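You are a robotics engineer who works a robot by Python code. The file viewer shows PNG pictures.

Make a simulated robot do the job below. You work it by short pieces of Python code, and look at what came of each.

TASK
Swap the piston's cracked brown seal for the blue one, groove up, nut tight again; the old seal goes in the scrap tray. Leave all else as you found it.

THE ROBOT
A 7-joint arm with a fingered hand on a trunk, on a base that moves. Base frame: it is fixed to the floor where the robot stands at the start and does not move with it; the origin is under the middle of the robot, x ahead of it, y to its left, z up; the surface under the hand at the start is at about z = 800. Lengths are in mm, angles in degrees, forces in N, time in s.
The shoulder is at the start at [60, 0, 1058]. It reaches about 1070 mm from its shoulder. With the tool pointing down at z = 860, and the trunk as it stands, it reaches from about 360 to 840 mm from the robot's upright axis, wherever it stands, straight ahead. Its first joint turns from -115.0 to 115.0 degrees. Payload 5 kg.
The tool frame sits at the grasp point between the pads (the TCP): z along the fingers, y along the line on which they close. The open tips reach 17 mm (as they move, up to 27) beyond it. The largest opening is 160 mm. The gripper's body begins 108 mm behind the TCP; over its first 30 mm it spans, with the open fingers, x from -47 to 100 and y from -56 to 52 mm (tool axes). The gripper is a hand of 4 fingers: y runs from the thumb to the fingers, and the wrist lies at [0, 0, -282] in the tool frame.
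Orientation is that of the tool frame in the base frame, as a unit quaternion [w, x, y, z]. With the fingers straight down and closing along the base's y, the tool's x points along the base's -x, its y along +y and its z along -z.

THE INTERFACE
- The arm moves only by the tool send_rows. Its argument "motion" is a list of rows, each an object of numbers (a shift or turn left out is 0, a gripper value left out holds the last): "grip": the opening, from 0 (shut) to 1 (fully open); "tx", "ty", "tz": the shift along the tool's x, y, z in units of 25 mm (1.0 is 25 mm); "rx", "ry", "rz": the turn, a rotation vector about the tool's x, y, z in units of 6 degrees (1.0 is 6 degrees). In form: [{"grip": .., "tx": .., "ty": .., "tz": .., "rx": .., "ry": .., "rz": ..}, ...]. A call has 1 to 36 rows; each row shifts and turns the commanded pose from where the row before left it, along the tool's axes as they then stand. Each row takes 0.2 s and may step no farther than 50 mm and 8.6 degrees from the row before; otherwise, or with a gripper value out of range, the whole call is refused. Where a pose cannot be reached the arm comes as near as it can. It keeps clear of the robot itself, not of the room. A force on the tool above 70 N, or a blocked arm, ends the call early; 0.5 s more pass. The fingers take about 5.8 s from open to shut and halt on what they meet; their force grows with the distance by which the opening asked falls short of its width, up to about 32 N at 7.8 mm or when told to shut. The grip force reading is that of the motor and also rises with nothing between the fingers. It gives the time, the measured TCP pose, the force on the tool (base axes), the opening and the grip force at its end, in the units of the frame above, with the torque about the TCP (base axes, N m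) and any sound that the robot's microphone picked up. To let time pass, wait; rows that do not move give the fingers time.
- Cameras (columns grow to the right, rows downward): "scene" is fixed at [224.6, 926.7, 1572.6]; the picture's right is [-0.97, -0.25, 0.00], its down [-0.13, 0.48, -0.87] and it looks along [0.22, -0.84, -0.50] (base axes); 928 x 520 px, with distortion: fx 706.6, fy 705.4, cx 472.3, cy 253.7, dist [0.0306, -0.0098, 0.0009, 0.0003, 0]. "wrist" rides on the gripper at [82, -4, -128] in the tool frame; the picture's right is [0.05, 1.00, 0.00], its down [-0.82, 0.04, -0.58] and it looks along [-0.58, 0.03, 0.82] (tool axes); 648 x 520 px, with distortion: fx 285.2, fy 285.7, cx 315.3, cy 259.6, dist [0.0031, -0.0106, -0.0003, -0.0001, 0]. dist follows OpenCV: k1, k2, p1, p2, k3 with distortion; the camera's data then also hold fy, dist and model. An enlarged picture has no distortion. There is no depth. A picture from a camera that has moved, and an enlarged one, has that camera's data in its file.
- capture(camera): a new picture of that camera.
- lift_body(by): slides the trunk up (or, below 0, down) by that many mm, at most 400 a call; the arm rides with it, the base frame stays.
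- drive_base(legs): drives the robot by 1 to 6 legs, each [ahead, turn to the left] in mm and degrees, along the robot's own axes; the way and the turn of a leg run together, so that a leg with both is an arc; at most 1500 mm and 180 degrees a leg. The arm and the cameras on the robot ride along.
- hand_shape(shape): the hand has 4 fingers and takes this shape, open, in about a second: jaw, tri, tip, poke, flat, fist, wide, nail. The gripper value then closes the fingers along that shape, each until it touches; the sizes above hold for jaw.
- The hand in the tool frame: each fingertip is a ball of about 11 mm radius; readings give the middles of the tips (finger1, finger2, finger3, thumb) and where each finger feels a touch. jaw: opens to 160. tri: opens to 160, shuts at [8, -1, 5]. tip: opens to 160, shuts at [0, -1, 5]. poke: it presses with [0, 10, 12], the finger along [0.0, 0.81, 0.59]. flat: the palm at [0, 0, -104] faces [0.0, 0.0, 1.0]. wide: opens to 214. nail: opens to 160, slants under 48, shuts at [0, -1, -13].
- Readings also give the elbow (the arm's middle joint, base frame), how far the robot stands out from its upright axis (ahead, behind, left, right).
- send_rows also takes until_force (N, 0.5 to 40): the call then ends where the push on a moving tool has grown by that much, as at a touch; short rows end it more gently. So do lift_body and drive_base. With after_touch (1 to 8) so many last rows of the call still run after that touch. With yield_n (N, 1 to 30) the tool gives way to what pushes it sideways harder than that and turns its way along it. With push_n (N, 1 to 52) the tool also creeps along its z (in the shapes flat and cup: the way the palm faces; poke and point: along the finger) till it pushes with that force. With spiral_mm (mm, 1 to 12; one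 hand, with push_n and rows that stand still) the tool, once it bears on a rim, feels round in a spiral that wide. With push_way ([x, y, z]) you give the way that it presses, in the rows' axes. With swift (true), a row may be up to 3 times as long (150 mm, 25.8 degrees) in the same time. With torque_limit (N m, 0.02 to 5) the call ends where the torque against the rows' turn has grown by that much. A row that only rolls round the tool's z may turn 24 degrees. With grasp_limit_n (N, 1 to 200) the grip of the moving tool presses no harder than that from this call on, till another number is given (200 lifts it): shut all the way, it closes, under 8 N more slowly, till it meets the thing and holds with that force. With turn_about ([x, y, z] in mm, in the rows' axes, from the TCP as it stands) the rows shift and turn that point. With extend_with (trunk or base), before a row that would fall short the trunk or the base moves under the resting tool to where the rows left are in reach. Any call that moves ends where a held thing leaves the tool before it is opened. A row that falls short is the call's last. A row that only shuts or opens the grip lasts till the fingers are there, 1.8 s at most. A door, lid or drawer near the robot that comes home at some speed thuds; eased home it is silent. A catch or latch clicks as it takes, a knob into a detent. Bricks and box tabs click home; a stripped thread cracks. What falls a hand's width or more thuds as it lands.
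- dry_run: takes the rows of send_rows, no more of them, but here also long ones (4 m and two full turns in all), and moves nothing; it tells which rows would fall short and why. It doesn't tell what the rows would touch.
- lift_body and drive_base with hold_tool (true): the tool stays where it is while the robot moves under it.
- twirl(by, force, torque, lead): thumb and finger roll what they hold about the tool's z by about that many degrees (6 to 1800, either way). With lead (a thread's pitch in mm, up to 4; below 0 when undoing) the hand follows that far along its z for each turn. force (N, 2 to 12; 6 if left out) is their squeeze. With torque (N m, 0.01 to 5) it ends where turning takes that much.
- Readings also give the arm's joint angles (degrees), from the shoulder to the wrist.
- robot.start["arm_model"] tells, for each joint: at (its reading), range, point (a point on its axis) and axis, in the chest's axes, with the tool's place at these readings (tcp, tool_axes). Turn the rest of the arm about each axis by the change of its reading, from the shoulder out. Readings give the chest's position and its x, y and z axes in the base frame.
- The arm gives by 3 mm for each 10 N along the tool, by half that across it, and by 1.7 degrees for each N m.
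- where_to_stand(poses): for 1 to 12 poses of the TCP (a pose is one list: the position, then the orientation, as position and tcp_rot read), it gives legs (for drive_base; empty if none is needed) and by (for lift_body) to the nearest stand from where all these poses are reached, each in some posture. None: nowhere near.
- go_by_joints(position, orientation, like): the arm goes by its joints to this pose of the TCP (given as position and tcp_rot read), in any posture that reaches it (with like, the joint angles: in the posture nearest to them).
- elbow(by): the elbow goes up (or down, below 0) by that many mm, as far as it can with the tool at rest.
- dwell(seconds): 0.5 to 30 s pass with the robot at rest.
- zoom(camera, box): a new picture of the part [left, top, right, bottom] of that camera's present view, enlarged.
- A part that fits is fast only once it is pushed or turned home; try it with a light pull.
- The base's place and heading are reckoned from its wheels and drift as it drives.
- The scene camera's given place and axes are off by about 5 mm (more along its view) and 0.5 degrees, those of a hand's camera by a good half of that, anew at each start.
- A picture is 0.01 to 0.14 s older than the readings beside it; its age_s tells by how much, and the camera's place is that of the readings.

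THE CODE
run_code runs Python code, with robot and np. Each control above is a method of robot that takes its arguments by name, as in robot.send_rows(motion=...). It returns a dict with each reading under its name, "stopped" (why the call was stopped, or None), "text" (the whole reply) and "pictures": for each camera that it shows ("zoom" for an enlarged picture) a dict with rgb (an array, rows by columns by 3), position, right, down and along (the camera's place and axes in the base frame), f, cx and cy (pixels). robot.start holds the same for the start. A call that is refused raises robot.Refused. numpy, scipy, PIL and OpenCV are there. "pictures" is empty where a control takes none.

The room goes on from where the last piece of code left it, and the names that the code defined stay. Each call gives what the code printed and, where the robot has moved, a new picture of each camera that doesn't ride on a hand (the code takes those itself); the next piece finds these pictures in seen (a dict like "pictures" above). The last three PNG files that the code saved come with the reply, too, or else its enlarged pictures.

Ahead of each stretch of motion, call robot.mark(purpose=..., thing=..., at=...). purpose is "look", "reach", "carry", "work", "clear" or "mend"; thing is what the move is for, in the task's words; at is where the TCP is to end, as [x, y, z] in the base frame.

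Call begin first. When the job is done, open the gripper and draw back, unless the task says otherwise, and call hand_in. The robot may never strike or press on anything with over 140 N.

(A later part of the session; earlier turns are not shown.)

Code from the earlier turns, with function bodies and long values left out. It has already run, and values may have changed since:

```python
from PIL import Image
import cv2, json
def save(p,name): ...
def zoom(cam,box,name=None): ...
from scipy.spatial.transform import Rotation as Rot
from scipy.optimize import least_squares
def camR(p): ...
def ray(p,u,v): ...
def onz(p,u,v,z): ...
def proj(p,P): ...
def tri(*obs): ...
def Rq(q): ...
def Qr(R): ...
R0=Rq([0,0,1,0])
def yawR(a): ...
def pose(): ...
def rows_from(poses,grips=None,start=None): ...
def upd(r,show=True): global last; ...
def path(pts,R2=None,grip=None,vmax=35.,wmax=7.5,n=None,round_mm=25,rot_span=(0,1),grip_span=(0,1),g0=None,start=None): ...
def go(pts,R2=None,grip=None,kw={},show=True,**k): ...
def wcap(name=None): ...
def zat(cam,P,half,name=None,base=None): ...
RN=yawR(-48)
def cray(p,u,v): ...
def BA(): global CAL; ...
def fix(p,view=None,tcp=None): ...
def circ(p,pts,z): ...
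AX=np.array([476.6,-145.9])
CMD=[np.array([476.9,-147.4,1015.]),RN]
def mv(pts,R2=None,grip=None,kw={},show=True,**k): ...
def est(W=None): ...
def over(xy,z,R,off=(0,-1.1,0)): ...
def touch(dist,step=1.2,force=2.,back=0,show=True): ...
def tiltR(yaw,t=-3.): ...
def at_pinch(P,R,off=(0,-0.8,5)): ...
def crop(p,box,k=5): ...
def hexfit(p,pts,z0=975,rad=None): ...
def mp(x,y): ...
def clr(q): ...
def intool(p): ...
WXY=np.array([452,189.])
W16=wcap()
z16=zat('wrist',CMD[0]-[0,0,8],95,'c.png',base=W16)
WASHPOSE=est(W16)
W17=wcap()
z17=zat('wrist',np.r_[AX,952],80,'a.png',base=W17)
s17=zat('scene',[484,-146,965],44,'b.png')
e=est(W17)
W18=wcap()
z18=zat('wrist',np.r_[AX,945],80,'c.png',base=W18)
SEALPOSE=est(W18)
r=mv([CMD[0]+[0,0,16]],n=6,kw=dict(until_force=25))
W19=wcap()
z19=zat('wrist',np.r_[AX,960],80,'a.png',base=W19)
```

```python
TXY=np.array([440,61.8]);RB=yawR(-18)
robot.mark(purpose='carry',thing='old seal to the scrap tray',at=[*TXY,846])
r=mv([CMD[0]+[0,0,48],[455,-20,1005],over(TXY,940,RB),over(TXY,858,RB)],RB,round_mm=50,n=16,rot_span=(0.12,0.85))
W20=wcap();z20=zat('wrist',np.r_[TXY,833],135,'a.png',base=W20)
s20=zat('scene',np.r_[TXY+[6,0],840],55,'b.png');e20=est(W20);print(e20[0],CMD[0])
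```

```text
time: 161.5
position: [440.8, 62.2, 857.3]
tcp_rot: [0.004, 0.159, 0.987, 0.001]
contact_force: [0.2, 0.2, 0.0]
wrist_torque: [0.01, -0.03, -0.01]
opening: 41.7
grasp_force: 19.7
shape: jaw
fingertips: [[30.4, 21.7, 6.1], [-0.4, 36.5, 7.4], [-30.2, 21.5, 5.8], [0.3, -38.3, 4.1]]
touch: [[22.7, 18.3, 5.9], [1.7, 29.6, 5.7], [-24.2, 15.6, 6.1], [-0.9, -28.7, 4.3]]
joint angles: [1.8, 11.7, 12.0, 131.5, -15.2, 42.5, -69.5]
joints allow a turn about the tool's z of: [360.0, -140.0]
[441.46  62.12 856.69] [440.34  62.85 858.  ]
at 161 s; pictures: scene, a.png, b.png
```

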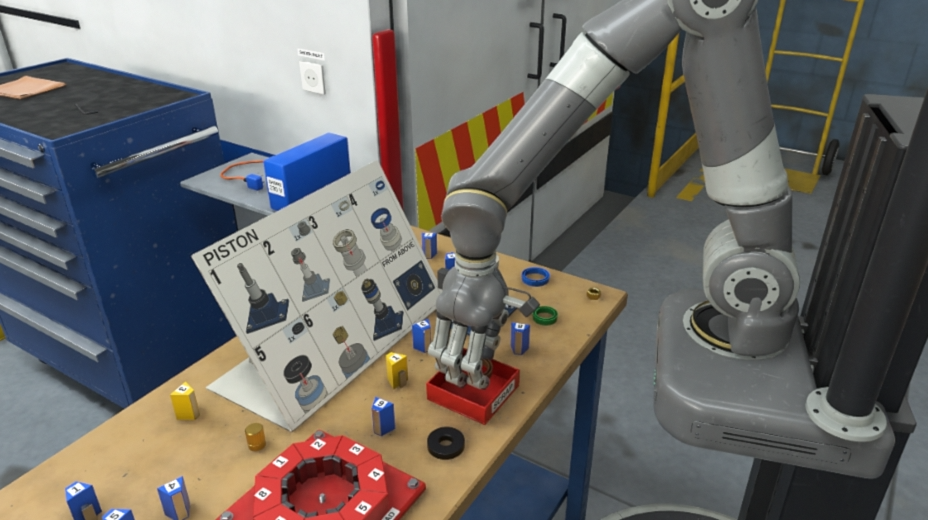

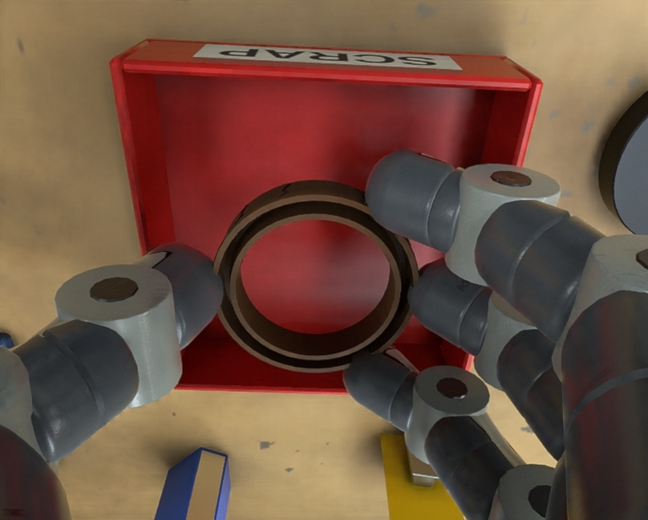

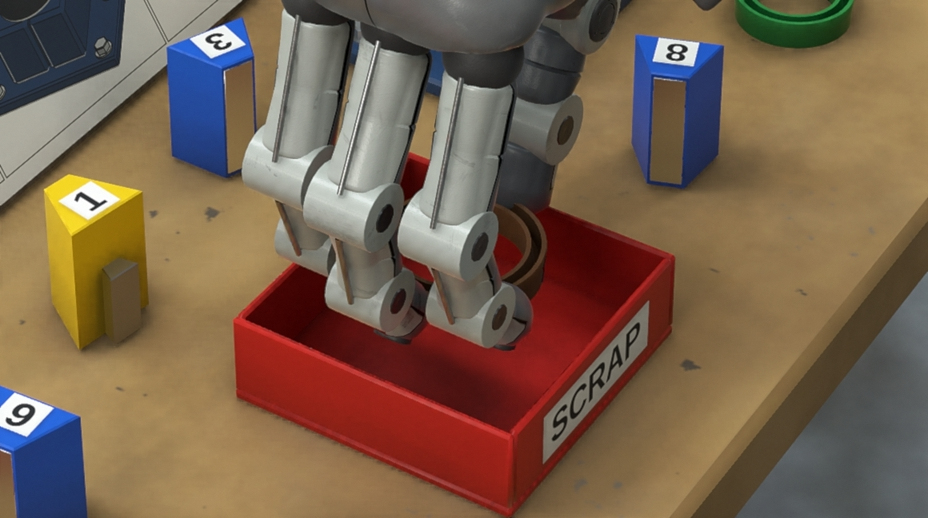

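```python
f20=fix(z20,tcp=e20);print([onz(f20,*q,833.5) for q in [(110,62),(543,82),(175,389)]])
mv([over(TXY-[0.8,0],851.5,RB)],n=2,show=False)
r=upd(robot.send_rows(motion=[dict(grip=61/160)]))
W21=wcap();z21=zat('wrist',np.r_[TXY,833],135,'a.png',base=W21)
s21=zat('scene',np.r_[TXY+[6,0],840],55,'b.png')
```

```text
[array([373.7 ,  26.64, 833.5 ]), array([407.26, 132.36, 833.5 ]), array([479.79,  -3.45, 833.5 ])]
time: 163.6
position: [439.1, 63.4, 851.2]
tcp_rot: [0.003, 0.157, 0.988, 0.001]
contact_force: [-0.3, 0.1, -0.1]
mean force: [-0.07, -0.03, 0.19]
wrist_torque: [0.02, 0.0, -0.01]
opening: 64.7
grasp_force: 0.1
shape: jaw
fingertips: [[29.6, 40.6, 5.9], [-0.1, 41.1, 5.8], [-29.7, 41.5, 7.5], [0.0, -47.1, 4.0]]
joint angles: [1.6, 12.4, 11.9, 132.0, -15.2, 41.3, -68.8]
joints allow a turn about the tool's z of: [360.0, -140.0]
at 164 s; pictures: scene, a.png, b.png
```

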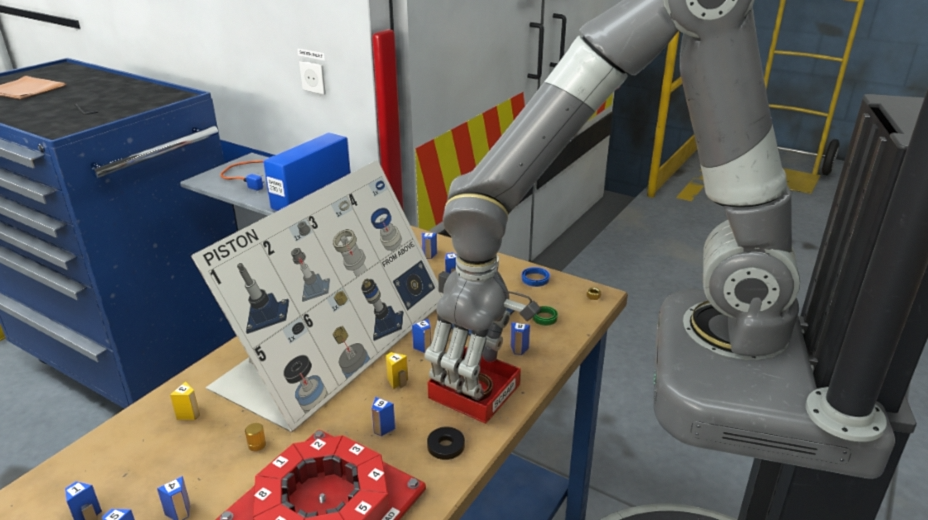

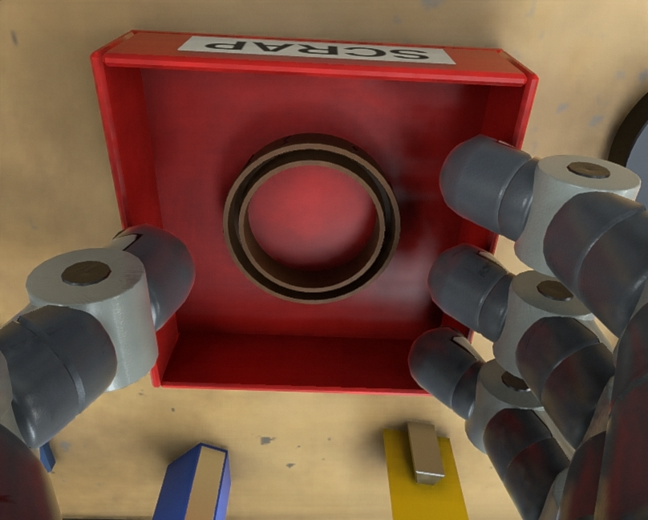

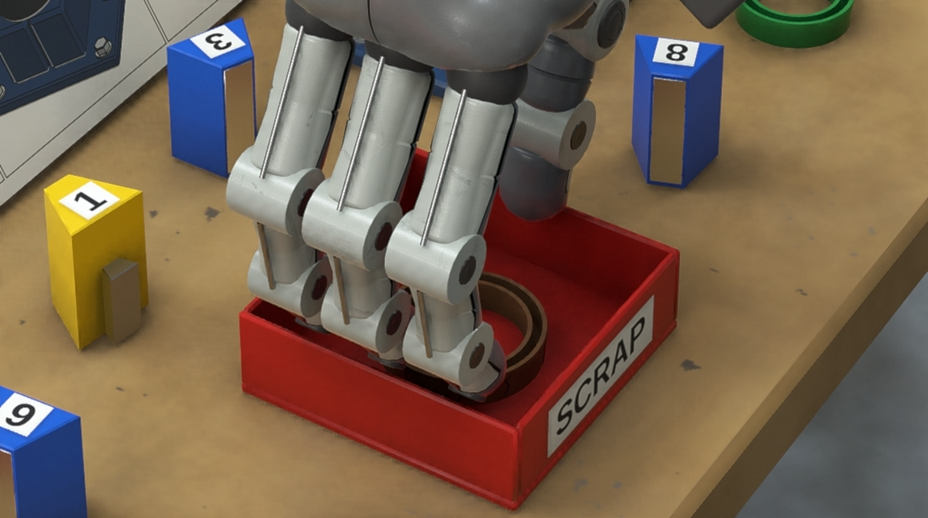

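```python
BXY=np.array([402.5,-305.4])
robot.mark(purpose='reach',thing='blue seal',at=[*BXY,819])
r=mv([[*CMD[0][:2],960],[430,-30,1010],[410,-250,1010],over(BXY,975,RB),over(BXY,845,RB)],RB,grip=72,grip_span=(0.2,1),round_mm=50,n=22)
W22=wcap('c.png');z22=zat('wrist',np.r_[BXY,820],85,'a.png',base=W22)
s22=zat('scene',np.r_[BXY+[8,0],825],44,'b.png');e22=est(W22);print(e22[0],CMD[0],(e22[1]*R0.inv()).as_euler('zyx',degrees=True))
```

```text
time: 168.5
position: [404.3, -306.6, 845.2]
tcp_rot: [0.002, 0.158, 0.988, 0.0]
contact_force: [-0.6, 1.0, 0.6]
wrist_torque: [0.06, -0.04, 0.02]
opening: 71.3
grasp_force: 0.1
shape: jaw
fingertips: [[30.0, 46.4, 5.9], [-0.4, 45.6, 6.4], [-30.0, 45.4, 7.4], [-0.8, -48.7, 3.8]]
joint angles: [30.3, 21.7, -13.0, 119.2, -4.4, 46.1, -132.1]
joints allow a turn about the tool's z of: [360.0, -80.0]
[ 404.02 -306.26  844.51] [ 402.84 -304.35  845.  ] [-18.21  -0.22  -0.04]
at 168 s; pictures: scene, c.png, a.png, b.png
```

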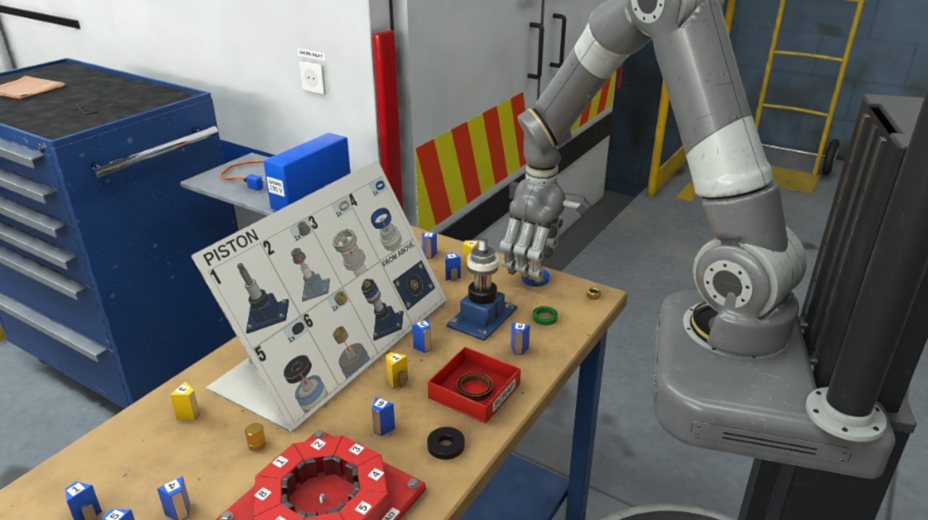

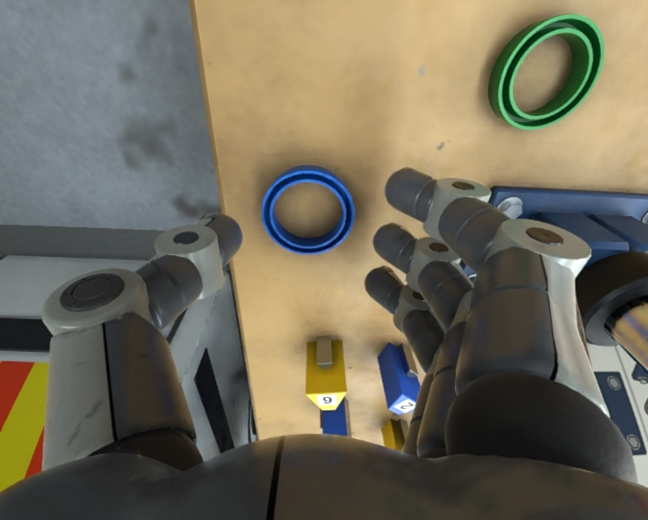

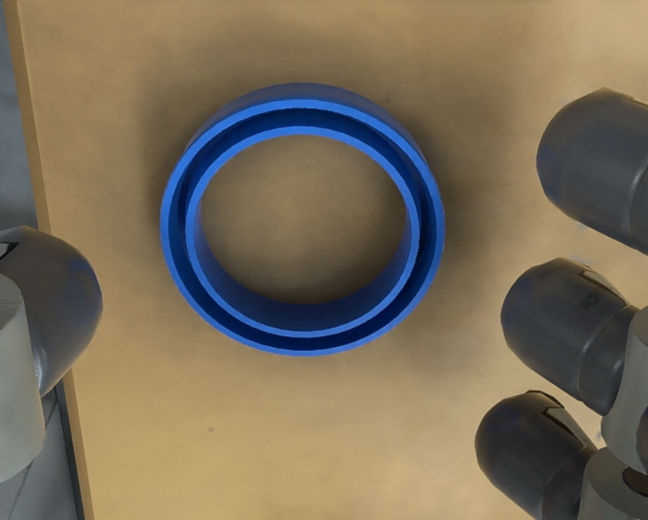

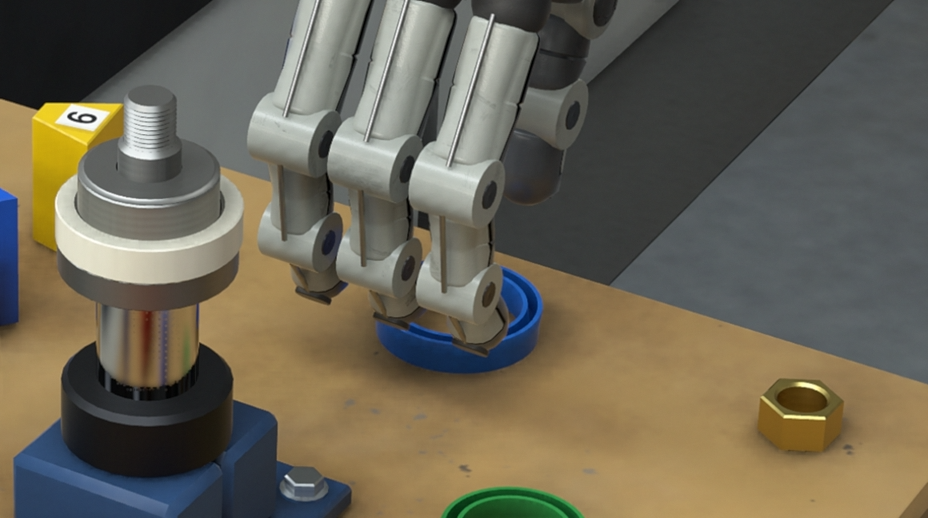

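```python
from scipy.ndimage import map_coordinates, gaussian_filter
def edgepts(p,c,r,angs,win=0.8,sign=0,nrm=(0,0)):
    g=gaussian_filter(p['rgb'].astype(float),(0.8,0.8,0));Rn=Rot.from_rotvec(np.radians([nrm[0],nrm[1],0]));out=[];rs=np.linspace(r-win,r+win,41)
    for a in np.radians(angs):
        uv=proj(p,np.array(c)+Rn.apply(np.outer(rs,[np.cos(a),np.sin(a),0])))
        v=np.array([map_coordinates(g[...,k],[uv[:,1],uv[:,0]],order=3,prefilter=False) for k in range(3)]);d=np.gradient(v,axis=1)
        s=np.linalg.norm(d,axis=0) if sign==0 else sign*d.sum(0);i=int(np.argmax(s))
        if 1<i<39 and s[i]*40/(2*win)>15: out.append(uv[i])
    return np.array(out)
def fitrings(p,c,specs,free=('x','y','z'),nrm=(0,0),name=None,its=3,win=0.8):
    x=np.r_[c,nrm,[s[0] for s in specs]].astype(float);idx=[{'x':0,'y':1,'z':2,'a':3,'b':4}[k] for k in free if k!='r']+(list(range(5,len(x))) if 'r' in free else [])
    for it in range(its):
        E=[edgepts(p,x[:3],x[5+i],s[2],win,s[1],x[3:5]) for i,s in enumerate(specs)];D=[np.array([ray(p,*q)[1] for q in e]).reshape(-1,3) for e in E];o=np.array(p['position'])
        def res(y):
            w=x.copy();w[idx]=y;n=Rot.from_rotvec(np.radians([w[3],w[4],0])).apply([0,0,1.])
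            return np.concatenate([np.linalg.norm(o+d*(((w[:3]-o)@n)/(d@n))[:,None]-w[:3],axis=1)-w[5+i] for i,d in enumerate(D)])
        s=least_squares(res,x[idx],loss='soft_l1',f_scale=0.08);x[idx]=s.x
    if name:
        im=p['rgb'].copy()
        for e in E:
            for q in e: cv2.circle(im,(int(round(q[0])),int(round(q[1]))),1,(255,255,0),-1)
        Image.fromarray(im).save(name)
    return x,round(float(np.median(np.abs(s.fun))),3),len(s.fun)
t22=intool(z22);c0=circ(t22,[(160,222),(445,228),(302,99),(302,356)],32.5);print(c0)
A=np.arange(0,360,6)
for z in (31.5,32.5,33.5): print(fitrings(t22,[c0[0][0]-(z-32.5)*.52,c0[0][1],z],[(29,0,A),(27.2,1,A),(23.8,-1,A),(22.1,0,A)],free='xyr',name='a.png'))
t18=intool(z18);A2=np.r_[np.arange(-70,15,5),np.arange(175,250,5)]
print('brown',fitrings(t18,[0,-1,3.7],[(29,0,A2),(27.2,1,A2),(23.8,-1,A2)],free='xyr',name='b.png'))
t17=intool(z17)
print('brown17',fitrings(t17,[0,-0.5,30],[(29,0,A),(27.2,1,A),(23.8,-1,A)],free='xyr'))
```

```text
(array([-0.75, -1.56, 29.11]), 0.09)
(array([-0.26, -1.68, 31.5 ,  0.  ,  0.  , 28.9 , 27.27, 23.84, 22.2 ]), 0.039, 240)
(array([-0.76, -1.68, 32.5 ,  0.  ,  0.  , 29.07, 27.44, 23.99, 22.34]), 0.039, 240)
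(array([-1.26, -1.67, 33.5 ,  0.  ,  0.  , 29.25, 27.62, 24.14, 22.48]), 0.039, 240)
brown (array([-0.61, -0.34,  3.7 ,  0.  ,  0.  , 29.41, 27.77, 24.25]), 0.042, 90)
brown17 (array([ 0.8 ,  0.16, 30.  ,  0.  ,  0.  , 29.14, 27.53, 24.04]), 0.037, 177)
at 168 s; pictures: a.png, b.png
```

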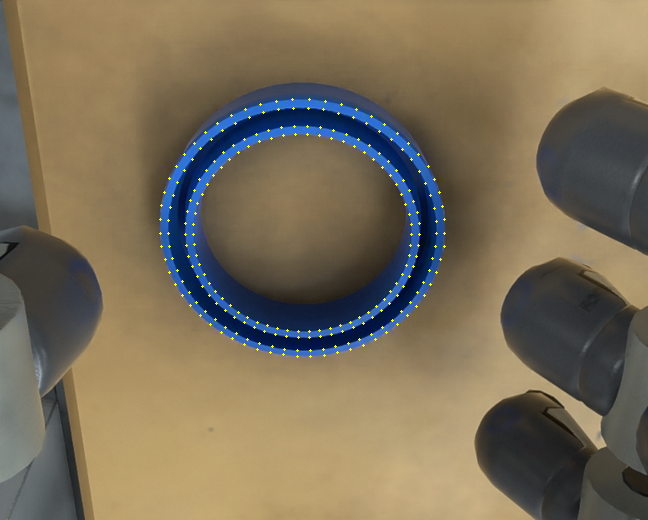

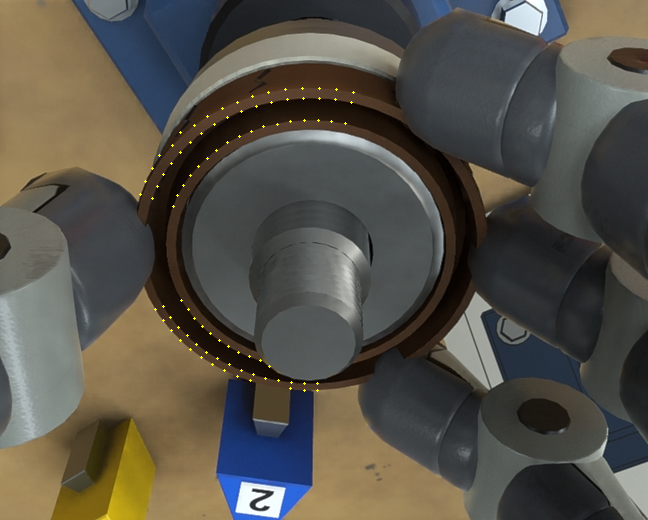

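```python
CMD[0]=e22[0].copy()
tgt=CMD[0]+RB.apply([-1.1,-1.1,0])
mv([np.r_[tgt[:2],834],np.r_[tgt[:2],822.5]],grip=66,n=4,show=False)
r=touch(7,1.0,1.5)
r=upd(robot.send_rows(motion=[dict(grip=0.)],grasp_limit_n=15))
W23=wcap();z23=zat('wrist',CMD[0]-[0,0,7],80,'a.png',base=W23);e23=est(W23);print(e23[0])
s23=zat('scene',np.r_[BXY+[8,0],825],44,'b.png')
A3=np.r_[np.arange(-70,15,5),np.arange(60,80,5),np.arange(105,130,5),np.arange(170,250,5)];A4=np.r_[np.arange(60,375,6)]
SEAL=[(29,0,A3),(27.37,1,A3),(23.93,-1,A4),(22.28,0,A4)]
print(fitrings(intool(z23),[0.6,-0.5,6],SEAL,free='xyz',name='c.png'))
```

```text
time: 171.3
position: [403.3, -304.0, 818.4]
tcp_rot: [0.002, 0.158, 0.988, 0.0]
contact_force: [0.1, -0.5, 1.0]
wrist_torque: [0.01, -0.02, -0.01]
opening: 65.4
grasp_force: 0.1
shape: jaw
fingertips: [[30.3, 43.6, 5.6], [0.2, 42.9, 5.8], [-29.6, 42.9, 6.5], [0.0, -45.4, 4.1]]
touch: [-, [5.7, 44.3, 17.8], -, -]
joint angles: [31.1, 24.6, -12.0, 119.8, -2.2, 42.0, -131.8]
joints allow a turn about the tool's z of: [360.0, -80.0]
stopped in row 6: the force on the tool changed by as much as was asked; the commanded pose now lies on the row's line, as far along as the tool got
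stopped: stopped in row 6: the force on the tool changed by as much as was asked; the commanded pose now lies on the row's line, as far along as the tool got True est [ 404.12 -304.96  817.9 ]
time: 173.8
position: [403.1, -304.5, 818.5]
tcp_rot: [0.002, 0.158, 0.987, -0.001]
contact_force: [-0.1, -0.4, 1.3]
mean force: [0.1, 0.03, 0.68]
wrist_torque: [-0.01, 0.01, -0.01]
opening: 42.6
grasp_force: 15.0
shape: jaw
fingertips: [[30.2, 19.9, 6.0], [-0.1, 34.7, 5.5], [-29.7, 21.3, 6.8], [0.1, -40.2, 4.1]]
touch: [[23.8, 13.8, 6.2], [0.2, 27.4, 7.4], [-24.0, 14.8, 6.4], [-0.3, -31.2, 6.2]]
joint angles: [31.1, 24.7, -12.1, 119.7, -2.3, 42.0, -131.8]
joints allow a turn about the tool's z of: [360.0, -80.0]
[ 404.14 -305.52  818.05]
(array([ 0.43, -1.16,  5.86,  0.  ,  0.  , 29.  , 27.37, 23.93, 22.28]), 0.337, 103)
at 174 s; pictures: scene, a.png, b.png, c.png
```

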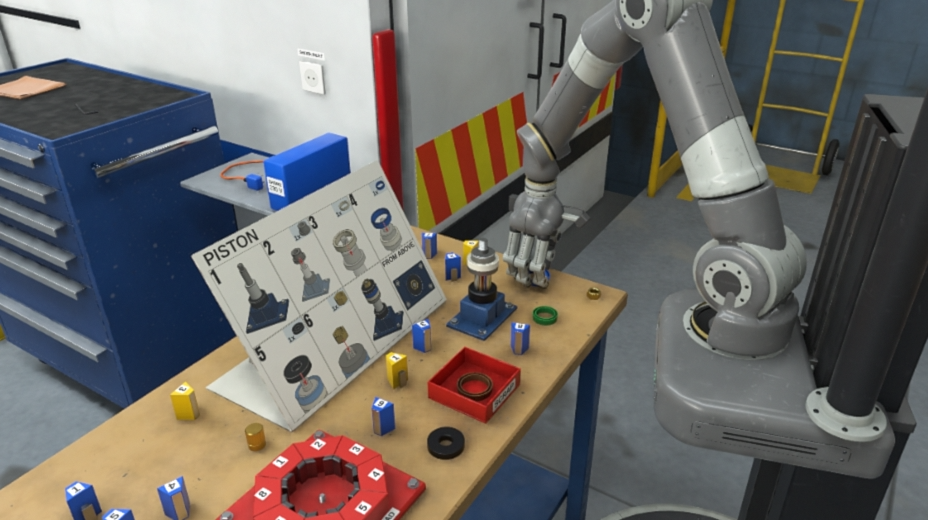

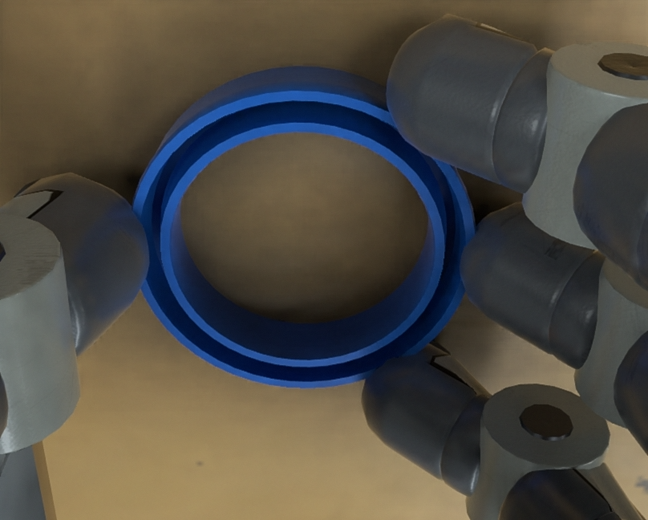

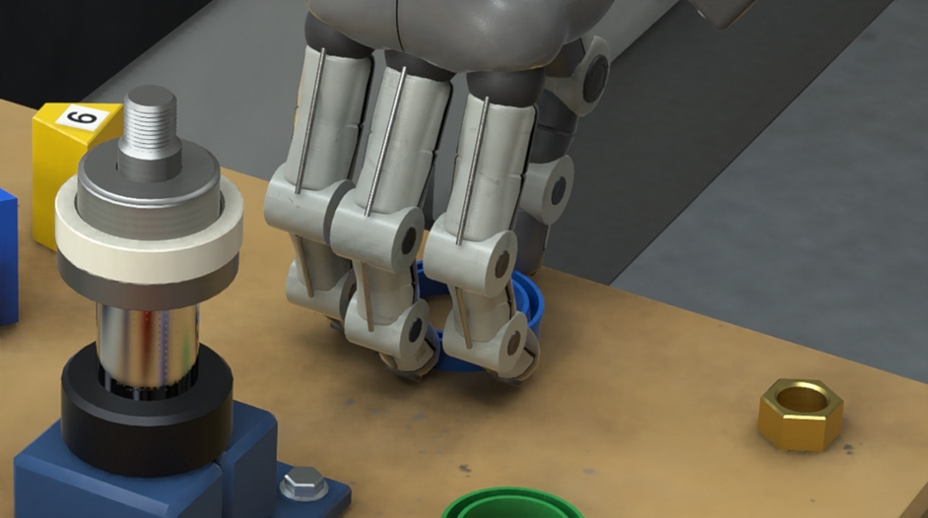

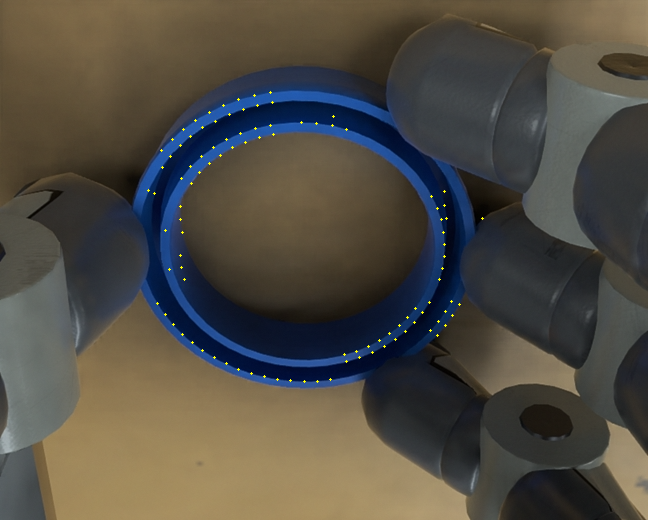

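```python
t23=intool(z23);c=circ(t23,[(133,212),(476,230),(304,90),(304,387)],5.8)[0]
b23=fitrings(t23,[c[0],c[1],5.8],SEAL,free='xyz')[0];print(b23,fitrings(t23,b23[:3],SEAL,free='xyzab'))
robot.mark(purpose='carry',thing='blue seal',at=[*AX,950])
off=b23[:2]
r=mv([CMD[0]+[0,0,195],over(AX,1018,RN,off),over(AX,995,RN,off)],RN,round_mm=45,n=19,rot_span=(0.4,0.95))
W24=wcap();z24=zat('wrist',CMD[0]-[0,0,20],85,'a.png',base=W24);e24=est(W24);print(e24[0],CMD[0],(e24[1]*R0.inv()).as_euler('zyx',degrees=True))
s24=zat('scene',[484,-146,965],44,'b.png')
b24=fitrings(intool(z24),b23[:3],SEAL,free='xyz')[0];print(b24,fitrings(intool(z24),b24[:3],SEAL,free='xyzab',name='c.png'))
```

```text
[-0.18 -2.26  5.07  0.    0.   29.   27.37 23.93 22.28] (array([-0.04, -2.33,  4.71, -0.46,  0.55, 29.  , 27.37, 23.93, 22.28]), 0.039, 189)
time: 177.9
position: [478.0, -141.2, 994.5]
tcp_rot: [0.003, 0.407, 0.914, 0.001]
contact_force: [-0.1, 0.6, -0.1]
wrist_torque: [-0.01, 0.02, -0.01]
opening: 42.6
grasp_force: 14.5
shape: jaw
fingertips: [[30.2, 19.9, 6.0], [-0.1, 34.7, 5.5], [-29.7, 21.3, 6.8], [0.1, -40.2, 4.1]]
touch: [[23.5, 13.4, 7.7], [0.3, 27.6, 6.5], [-23.6, 15.0, 7.7], [0.0, -30.0, 7.6]]
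joint angles: [13.5, 5.8, -5.6, 114.2, -18.5, 70.1, -80.8]
joints allow a turn about the tool's z of: [250.0, -90.0]
[ 477.78 -141.98  994.33] [ 478.16 -144.25  995.  ] [-48.07  -0.4   -0.05]
[-0.17 -2.33  5.24  0.    0.   29.   27.37 23.93 22.28] (array([-0.04, -2.43,  4.86, -0.76,  0.59, 29.  , 27.37, 23.93, 22.28]), 0.039, 189)
at 178 s; pictures: scene, a.png, b.png, c.png
```

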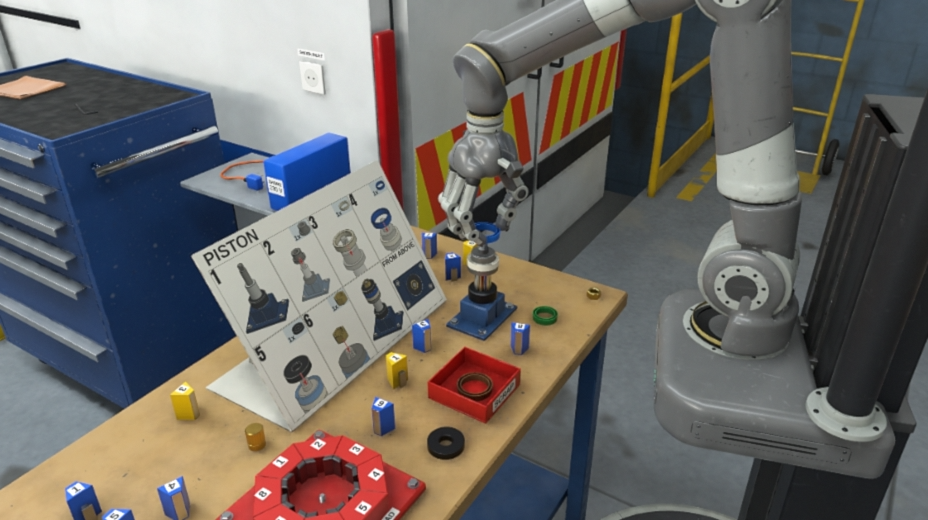

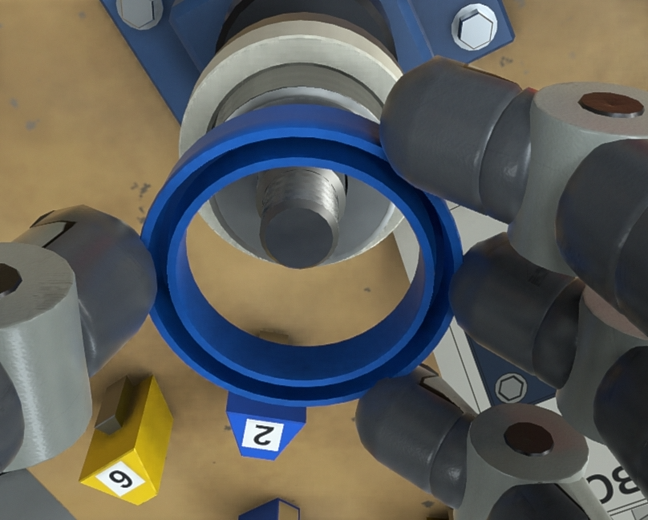

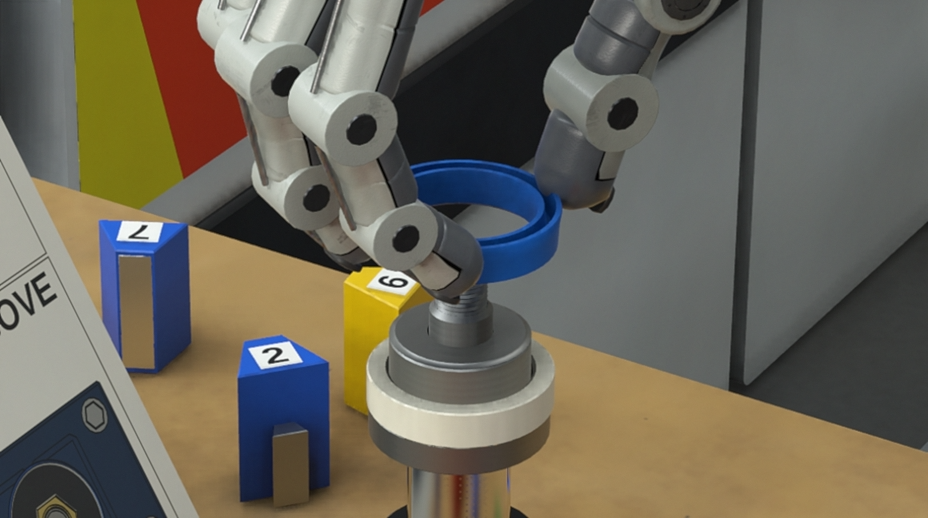

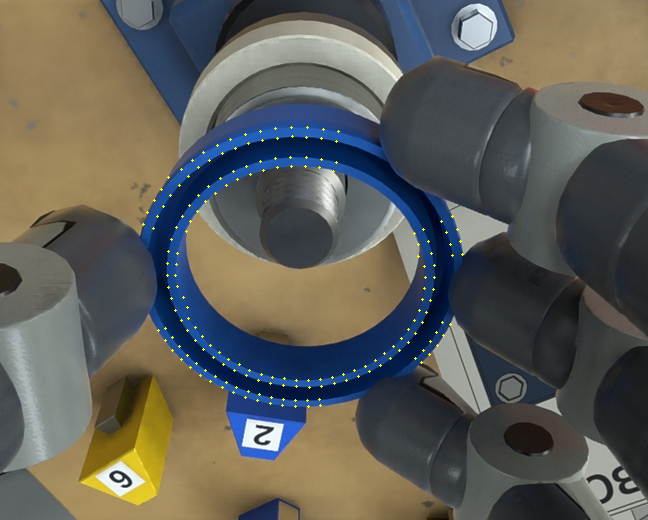

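```python
SE3=[(29,0,A2),(27.37,1,A2),(23.93,-1,A2)]
br17=fitrings(t17,[1.2,0.16,29.2],[(29,0,A),(27.37,1,A),(23.93,-1,A)],free='xyz')[0];br18=fitrings(t18,[0.6,-0.34,1.7],SEAL[:3],free='xyz')[0];print(br17[:3],br18[:3])
print(fitrings(t17,br17[:3],[(29,0,A),(27.37,1,A),(23.93,-1,A)],free='xyzab'),fitrings(t18,br18[:3],SEAL[:3],free='xyzab'))
t24=intool(z24)
for h in (24,25,26):
    print(h,circ(t17,[(266,297),(347,298),(307,263),(306,333)],br17[2]-h),circ(t18,[(260,340),(354,341),(307,304),(306,379)],br18[2]-h))
Image.fromarray(np.hstack([crop(z17,(245,240,375,360),3),crop(z18,(245,275,375,395),3),crop(z24,(240,170,370,290),3)])).save('a.png')
for z in (24,25,26): print(z,circ(t24,[(265,237),(333,238),(299,207),(299,268)],z))
# scene: ring top circle
fs17=fix(s17,'s');fs24=fix(s24,'s');As=np.arange(125,275,5)
bs=fitrings(fs17,[*AX,944.4],[(29,0,As),(27.37,1,As)],free='xy',win=1.2,name='b.png');print(bs)
```

```text
[ 1.21  0.14 29.18] [ 0.5  -0.38  1.92]
(array([ 1.27,  0.14, 29.01, -0.05,  0.24, 29.  , 27.37, 23.93]), 0.037, 177) (array([ 0.65, -0.3 ,  1.74,  0.73,  0.19, 29.  , 27.37, 23.93]), 0.038, 130)
24 (array([ 0.29, -0.11,  6.86]), 0.01) (array([ 0.34, -0.58,  6.8 ]), 0.02)
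25 (array([ 0.89, -0.12,  6.81]), 0.01) (array([ 1.09, -0.6 ,  6.74]), 0.02)
26 (array([ 1.49, -0.14,  6.76]), 0.01) (array([ 1.84, -0.61,  6.67]), 0.02)
24 (array([-1.5 , -3.05,  6.77]), 0.03)
25 (array([-2.04, -3.05,  6.82]), 0.03)
26 (array([-2.58, -3.06,  6.86]), 0.03)
(array([ 476.55, -145.74,  944.4 ,    0.  ,    0.  ,   29.  ,   27.37]), 0.059, 37)
at 178 s; pictures: a.png, b.png
```

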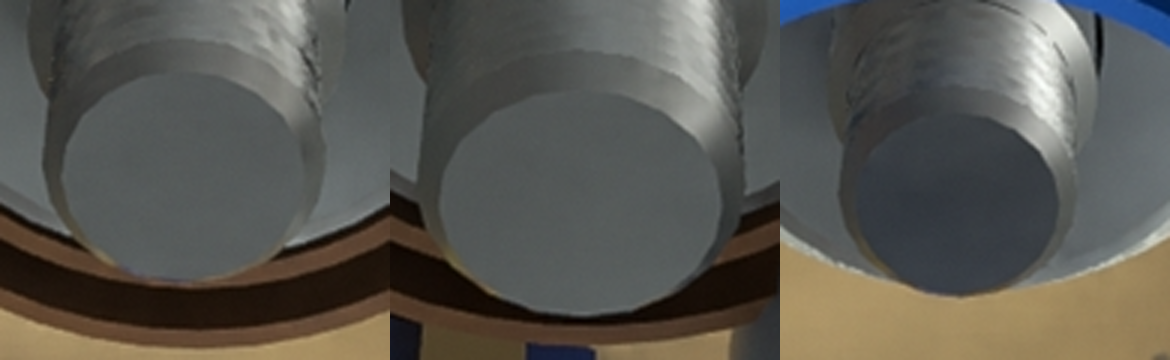

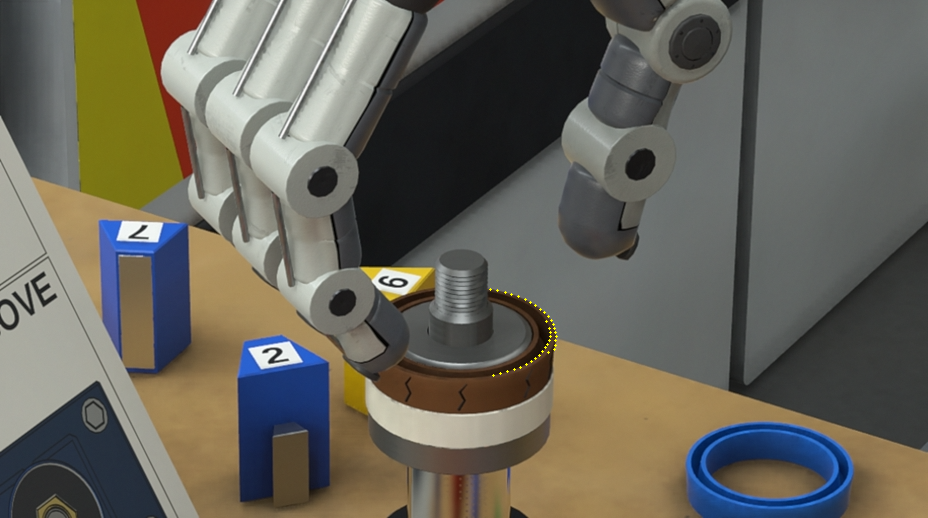

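```python
RS=CMD[1]*Rot.from_euler('x',0.9,degrees=True)
tgt=CMD[0]+RN.apply([-1.6,-0.45,0])
r=mv([tgt-[0,0,14],tgt-[0,0,28.5]],RS,n=5,show=False)
W25=wcap();z25=zat('wrist',CMD[0]-[0,0,6],80,'a.png',base=W25);e25=est(W25);print(e25[0],CMD[0],(e25[1]*R0.inv()).as_euler('zyx',degrees=True),r['contact_force'])
s25=zat('scene',[484,-146,965],44,'b.png');t25=intool(z25)
b25=fitrings(t25,b24[:3],SEAL,free='xyz')[0];print(b25)
print(fitrings(fix(s25,'s'),[*AX,944.4+16],[(29,0,As),(27.37,1,As)],free='xy',win=1.2))
Image.fromarray(np.hstack([crop(z19,(235,205,385,345),3),crop(z25,(235,205,385,345),3)])).save('c.png')
```

```text
[ 477.37 -143.97  966.59] [ 478.89 -145.74  966.5 ] [-47.98   0.45  -0.8 ] [0.2, -0.2, 0.0]
[-0.16 -2.32  5.24  0.    0.   29.   27.37 23.93 22.28]
(array([ 477.05, -146.97,  960.4 ,    0.  ,    0.  ,   29.  ,   27.37]), 0.288, 35)
at 179 s; pictures: scene, a.png, b.png, c.png
```

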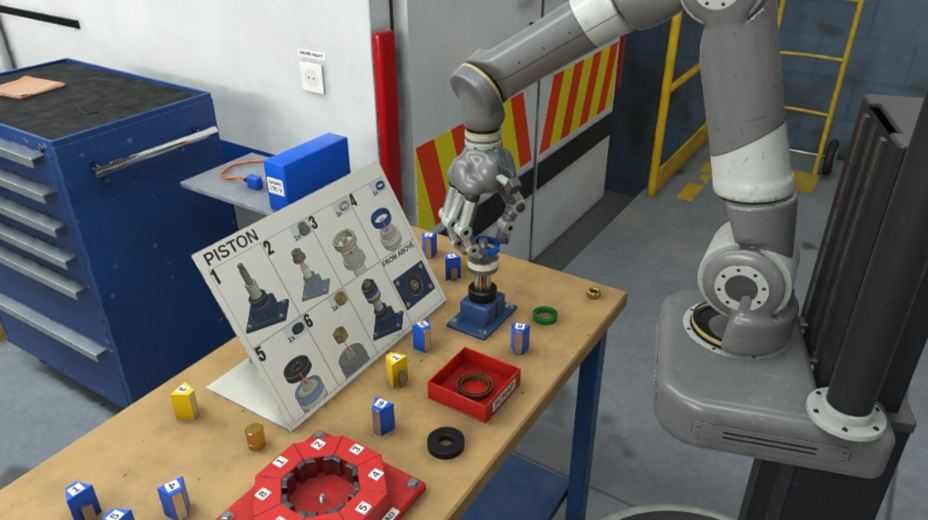

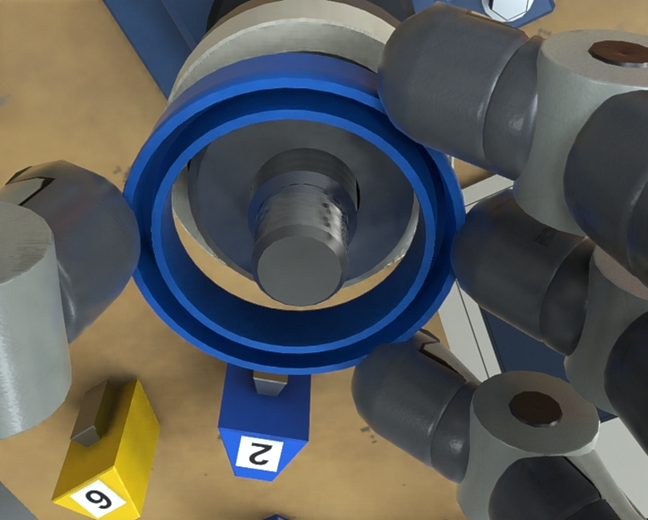

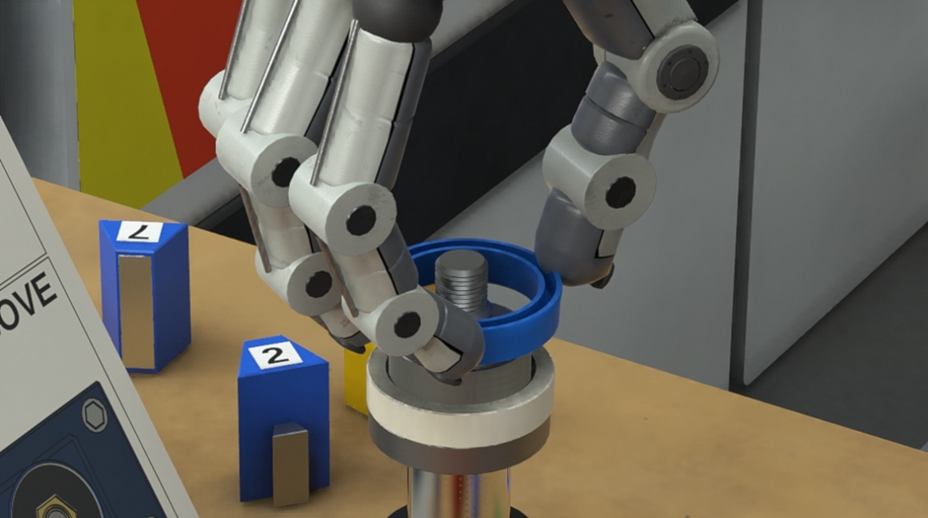

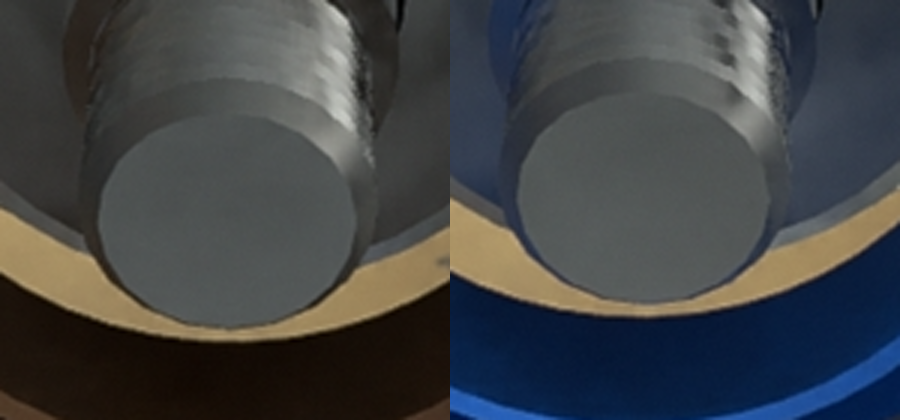

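```python
robot.mark(purpose='work',thing='blue seal onto the piston',at=[*AX,950])
p0=CMD[0].copy();sh=RN.apply([0,1.0,0])
poses=[(p0+sh-[0,0,0.8],RS)]+[(p0+sh-[0,0,0.8+1.5*i],RS) for i in range(1,15)]
r=upd(robot.send_rows(motion=rows_from(poses,start=tuple(CMD)),until_force=7))
W26=wcap();e26=est(W26);CMD[0]=np.r_[(p0+sh)[:2],e26[0][2]];print(e26[0])
z26=zat('wrist',CMD[0]-[0,0,6],80,'a.png',base=W26);s26=zat('scene',[484,-146,965],44,'b.png')
print(fitrings(intool(z26),b25[:3],SEAL,free='xyzab'))
```

```text
time: 182.9
position: [478.3, -142.9, 950.1]
tcp_rot: [-0.001, 0.406, 0.914, -0.009]
contact_force: [-0.1, 0.3, 1.8]
wrist_torque: [-0.03, 0.04, 0.0]
opening: 42.6
grasp_force: 14.6
shape: jaw
fingertips: [[30.2, 19.9, 6.0], [-0.1, 34.7, 5.5], [-30.2, 20.3, 6.5], [0.1, -40.2, 4.1]]
touch: [[23.6, 13.4, 5.9], [0.1, 27.4, 6.2], [-24.7, 15.3, 7.0], [0.0, -30.6, 7.4]]
joint angles: [13.2, 9.5, -5.5, 116.8, -17.0, 63.1, -77.8]
joints allow a turn about the tool's z of: [360.0, -100.0]
stopped in row 15: the force on the tool changed by as much as was asked; the commanded pose now lies on the row's line, as far along as the tool got
[ 478.37 -143.49  949.9 ]
(array([ 0.03, -2.49,  4.63, -0.9 ,  0.39, 29.  , 27.37, 23.93, 22.28]), 0.04, 166)
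at 183 s; pictures: scene, a.png, b.png
```

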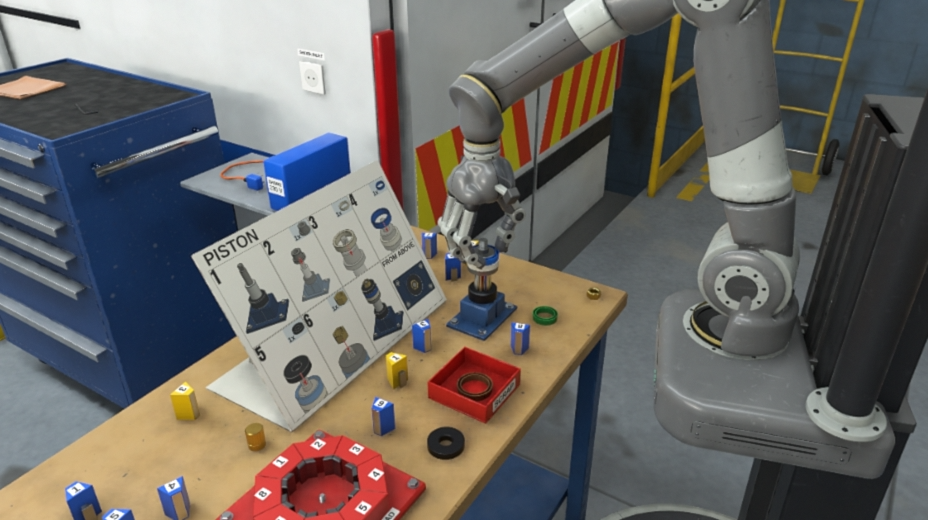

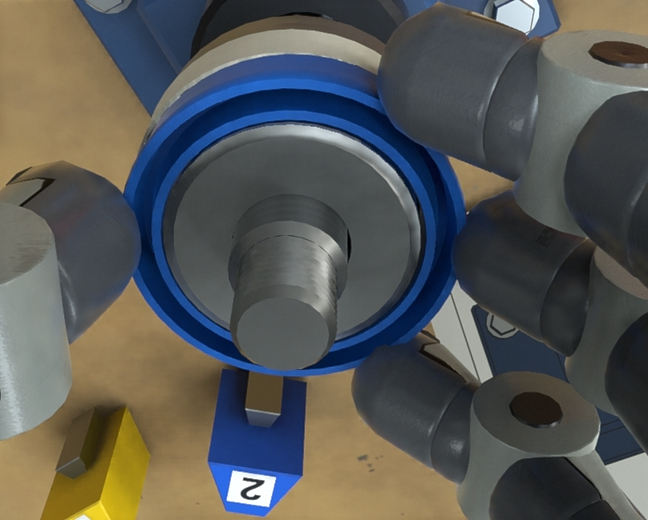

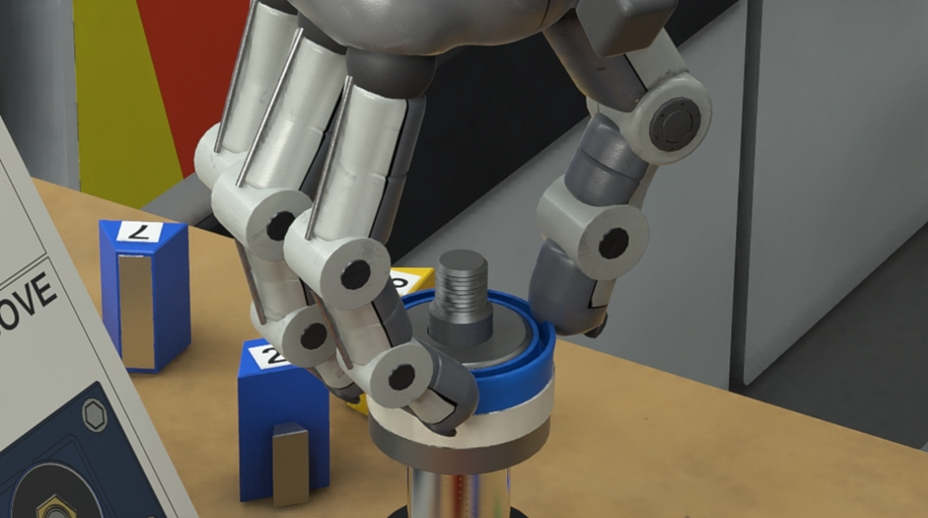

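```python
robot.mark(purpose='clear',thing='blue seal',at=[*AX,1015])
r=upd(robot.send_rows(motion=[dict(grip=66/160)]),False);print(r['opening'],r.get('touch'),r['fingertips'])
assert r['opening']>61
e=est();CMD[0],CMD[1]=e
t16=intool(z16);c=circ(t16,[(161,250),(440,255),(300,130),(300,370)],6.5)[0];print(c)
WP=WASHPOSE[0]+WASHPOSE[1].apply([c[0],c[1],6.5]);print(WP)
robot.mark(purpose='reach',thing='black washer',at=[*WP[:2],819])
o=(0.5,-0.9)
r=mv([CMD[0]+[0,0,68],[465,0,1015],over(WP,940,RN,o),over(WP,842,RN,o)],RN,round_mm=45,n=20,rot_span=(0.15,0.8))
W27=wcap();e27=est(W27);print(e27[0],CMD[0],(e27[1]*R0.inv()).as_euler('zyx',degrees=True))
z27=zat('wrist',WP+[0,0,8],85,'a.png',base=W27)
```

```text
66.8 None [[29.8, 43.0, 6.2], [-0.7, 44.5, 6.2], [-30.2, 42.2, 6.4], [0.8, -47.2, 4.2]]
[-1.29 -2.15 28.15]
[452.25 187.08 812.04]
time: 188.5
position: [452.7, 188.8, 842.6]
tcp_rot: [0.0, 0.408, 0.913, 0.001]
contact_force: [0.0, -0.9, -0.1]
wrist_torque: [0.01, -0.01, -0.04]
opening: 66.7
grasp_force: 0.2
shape: jaw
fingertips: [[29.8, 43.0, 6.2], [-0.7, 44.5, 6.2], [-30.2, 42.2, 6.4], [0.0, -45.6, 3.6]]
joint angles: [-13.4, 19.5, 13.7, 123.4, -18.7, 43.9, -21.3]
joints allow a turn about the tool's z of: [310.0, -180.0]
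[452.58 187.46 841.72] [453.25 187.31 842.  ] [-48.18  -0.05   0.12]
at 189 s; pictures: scene, a.png
```

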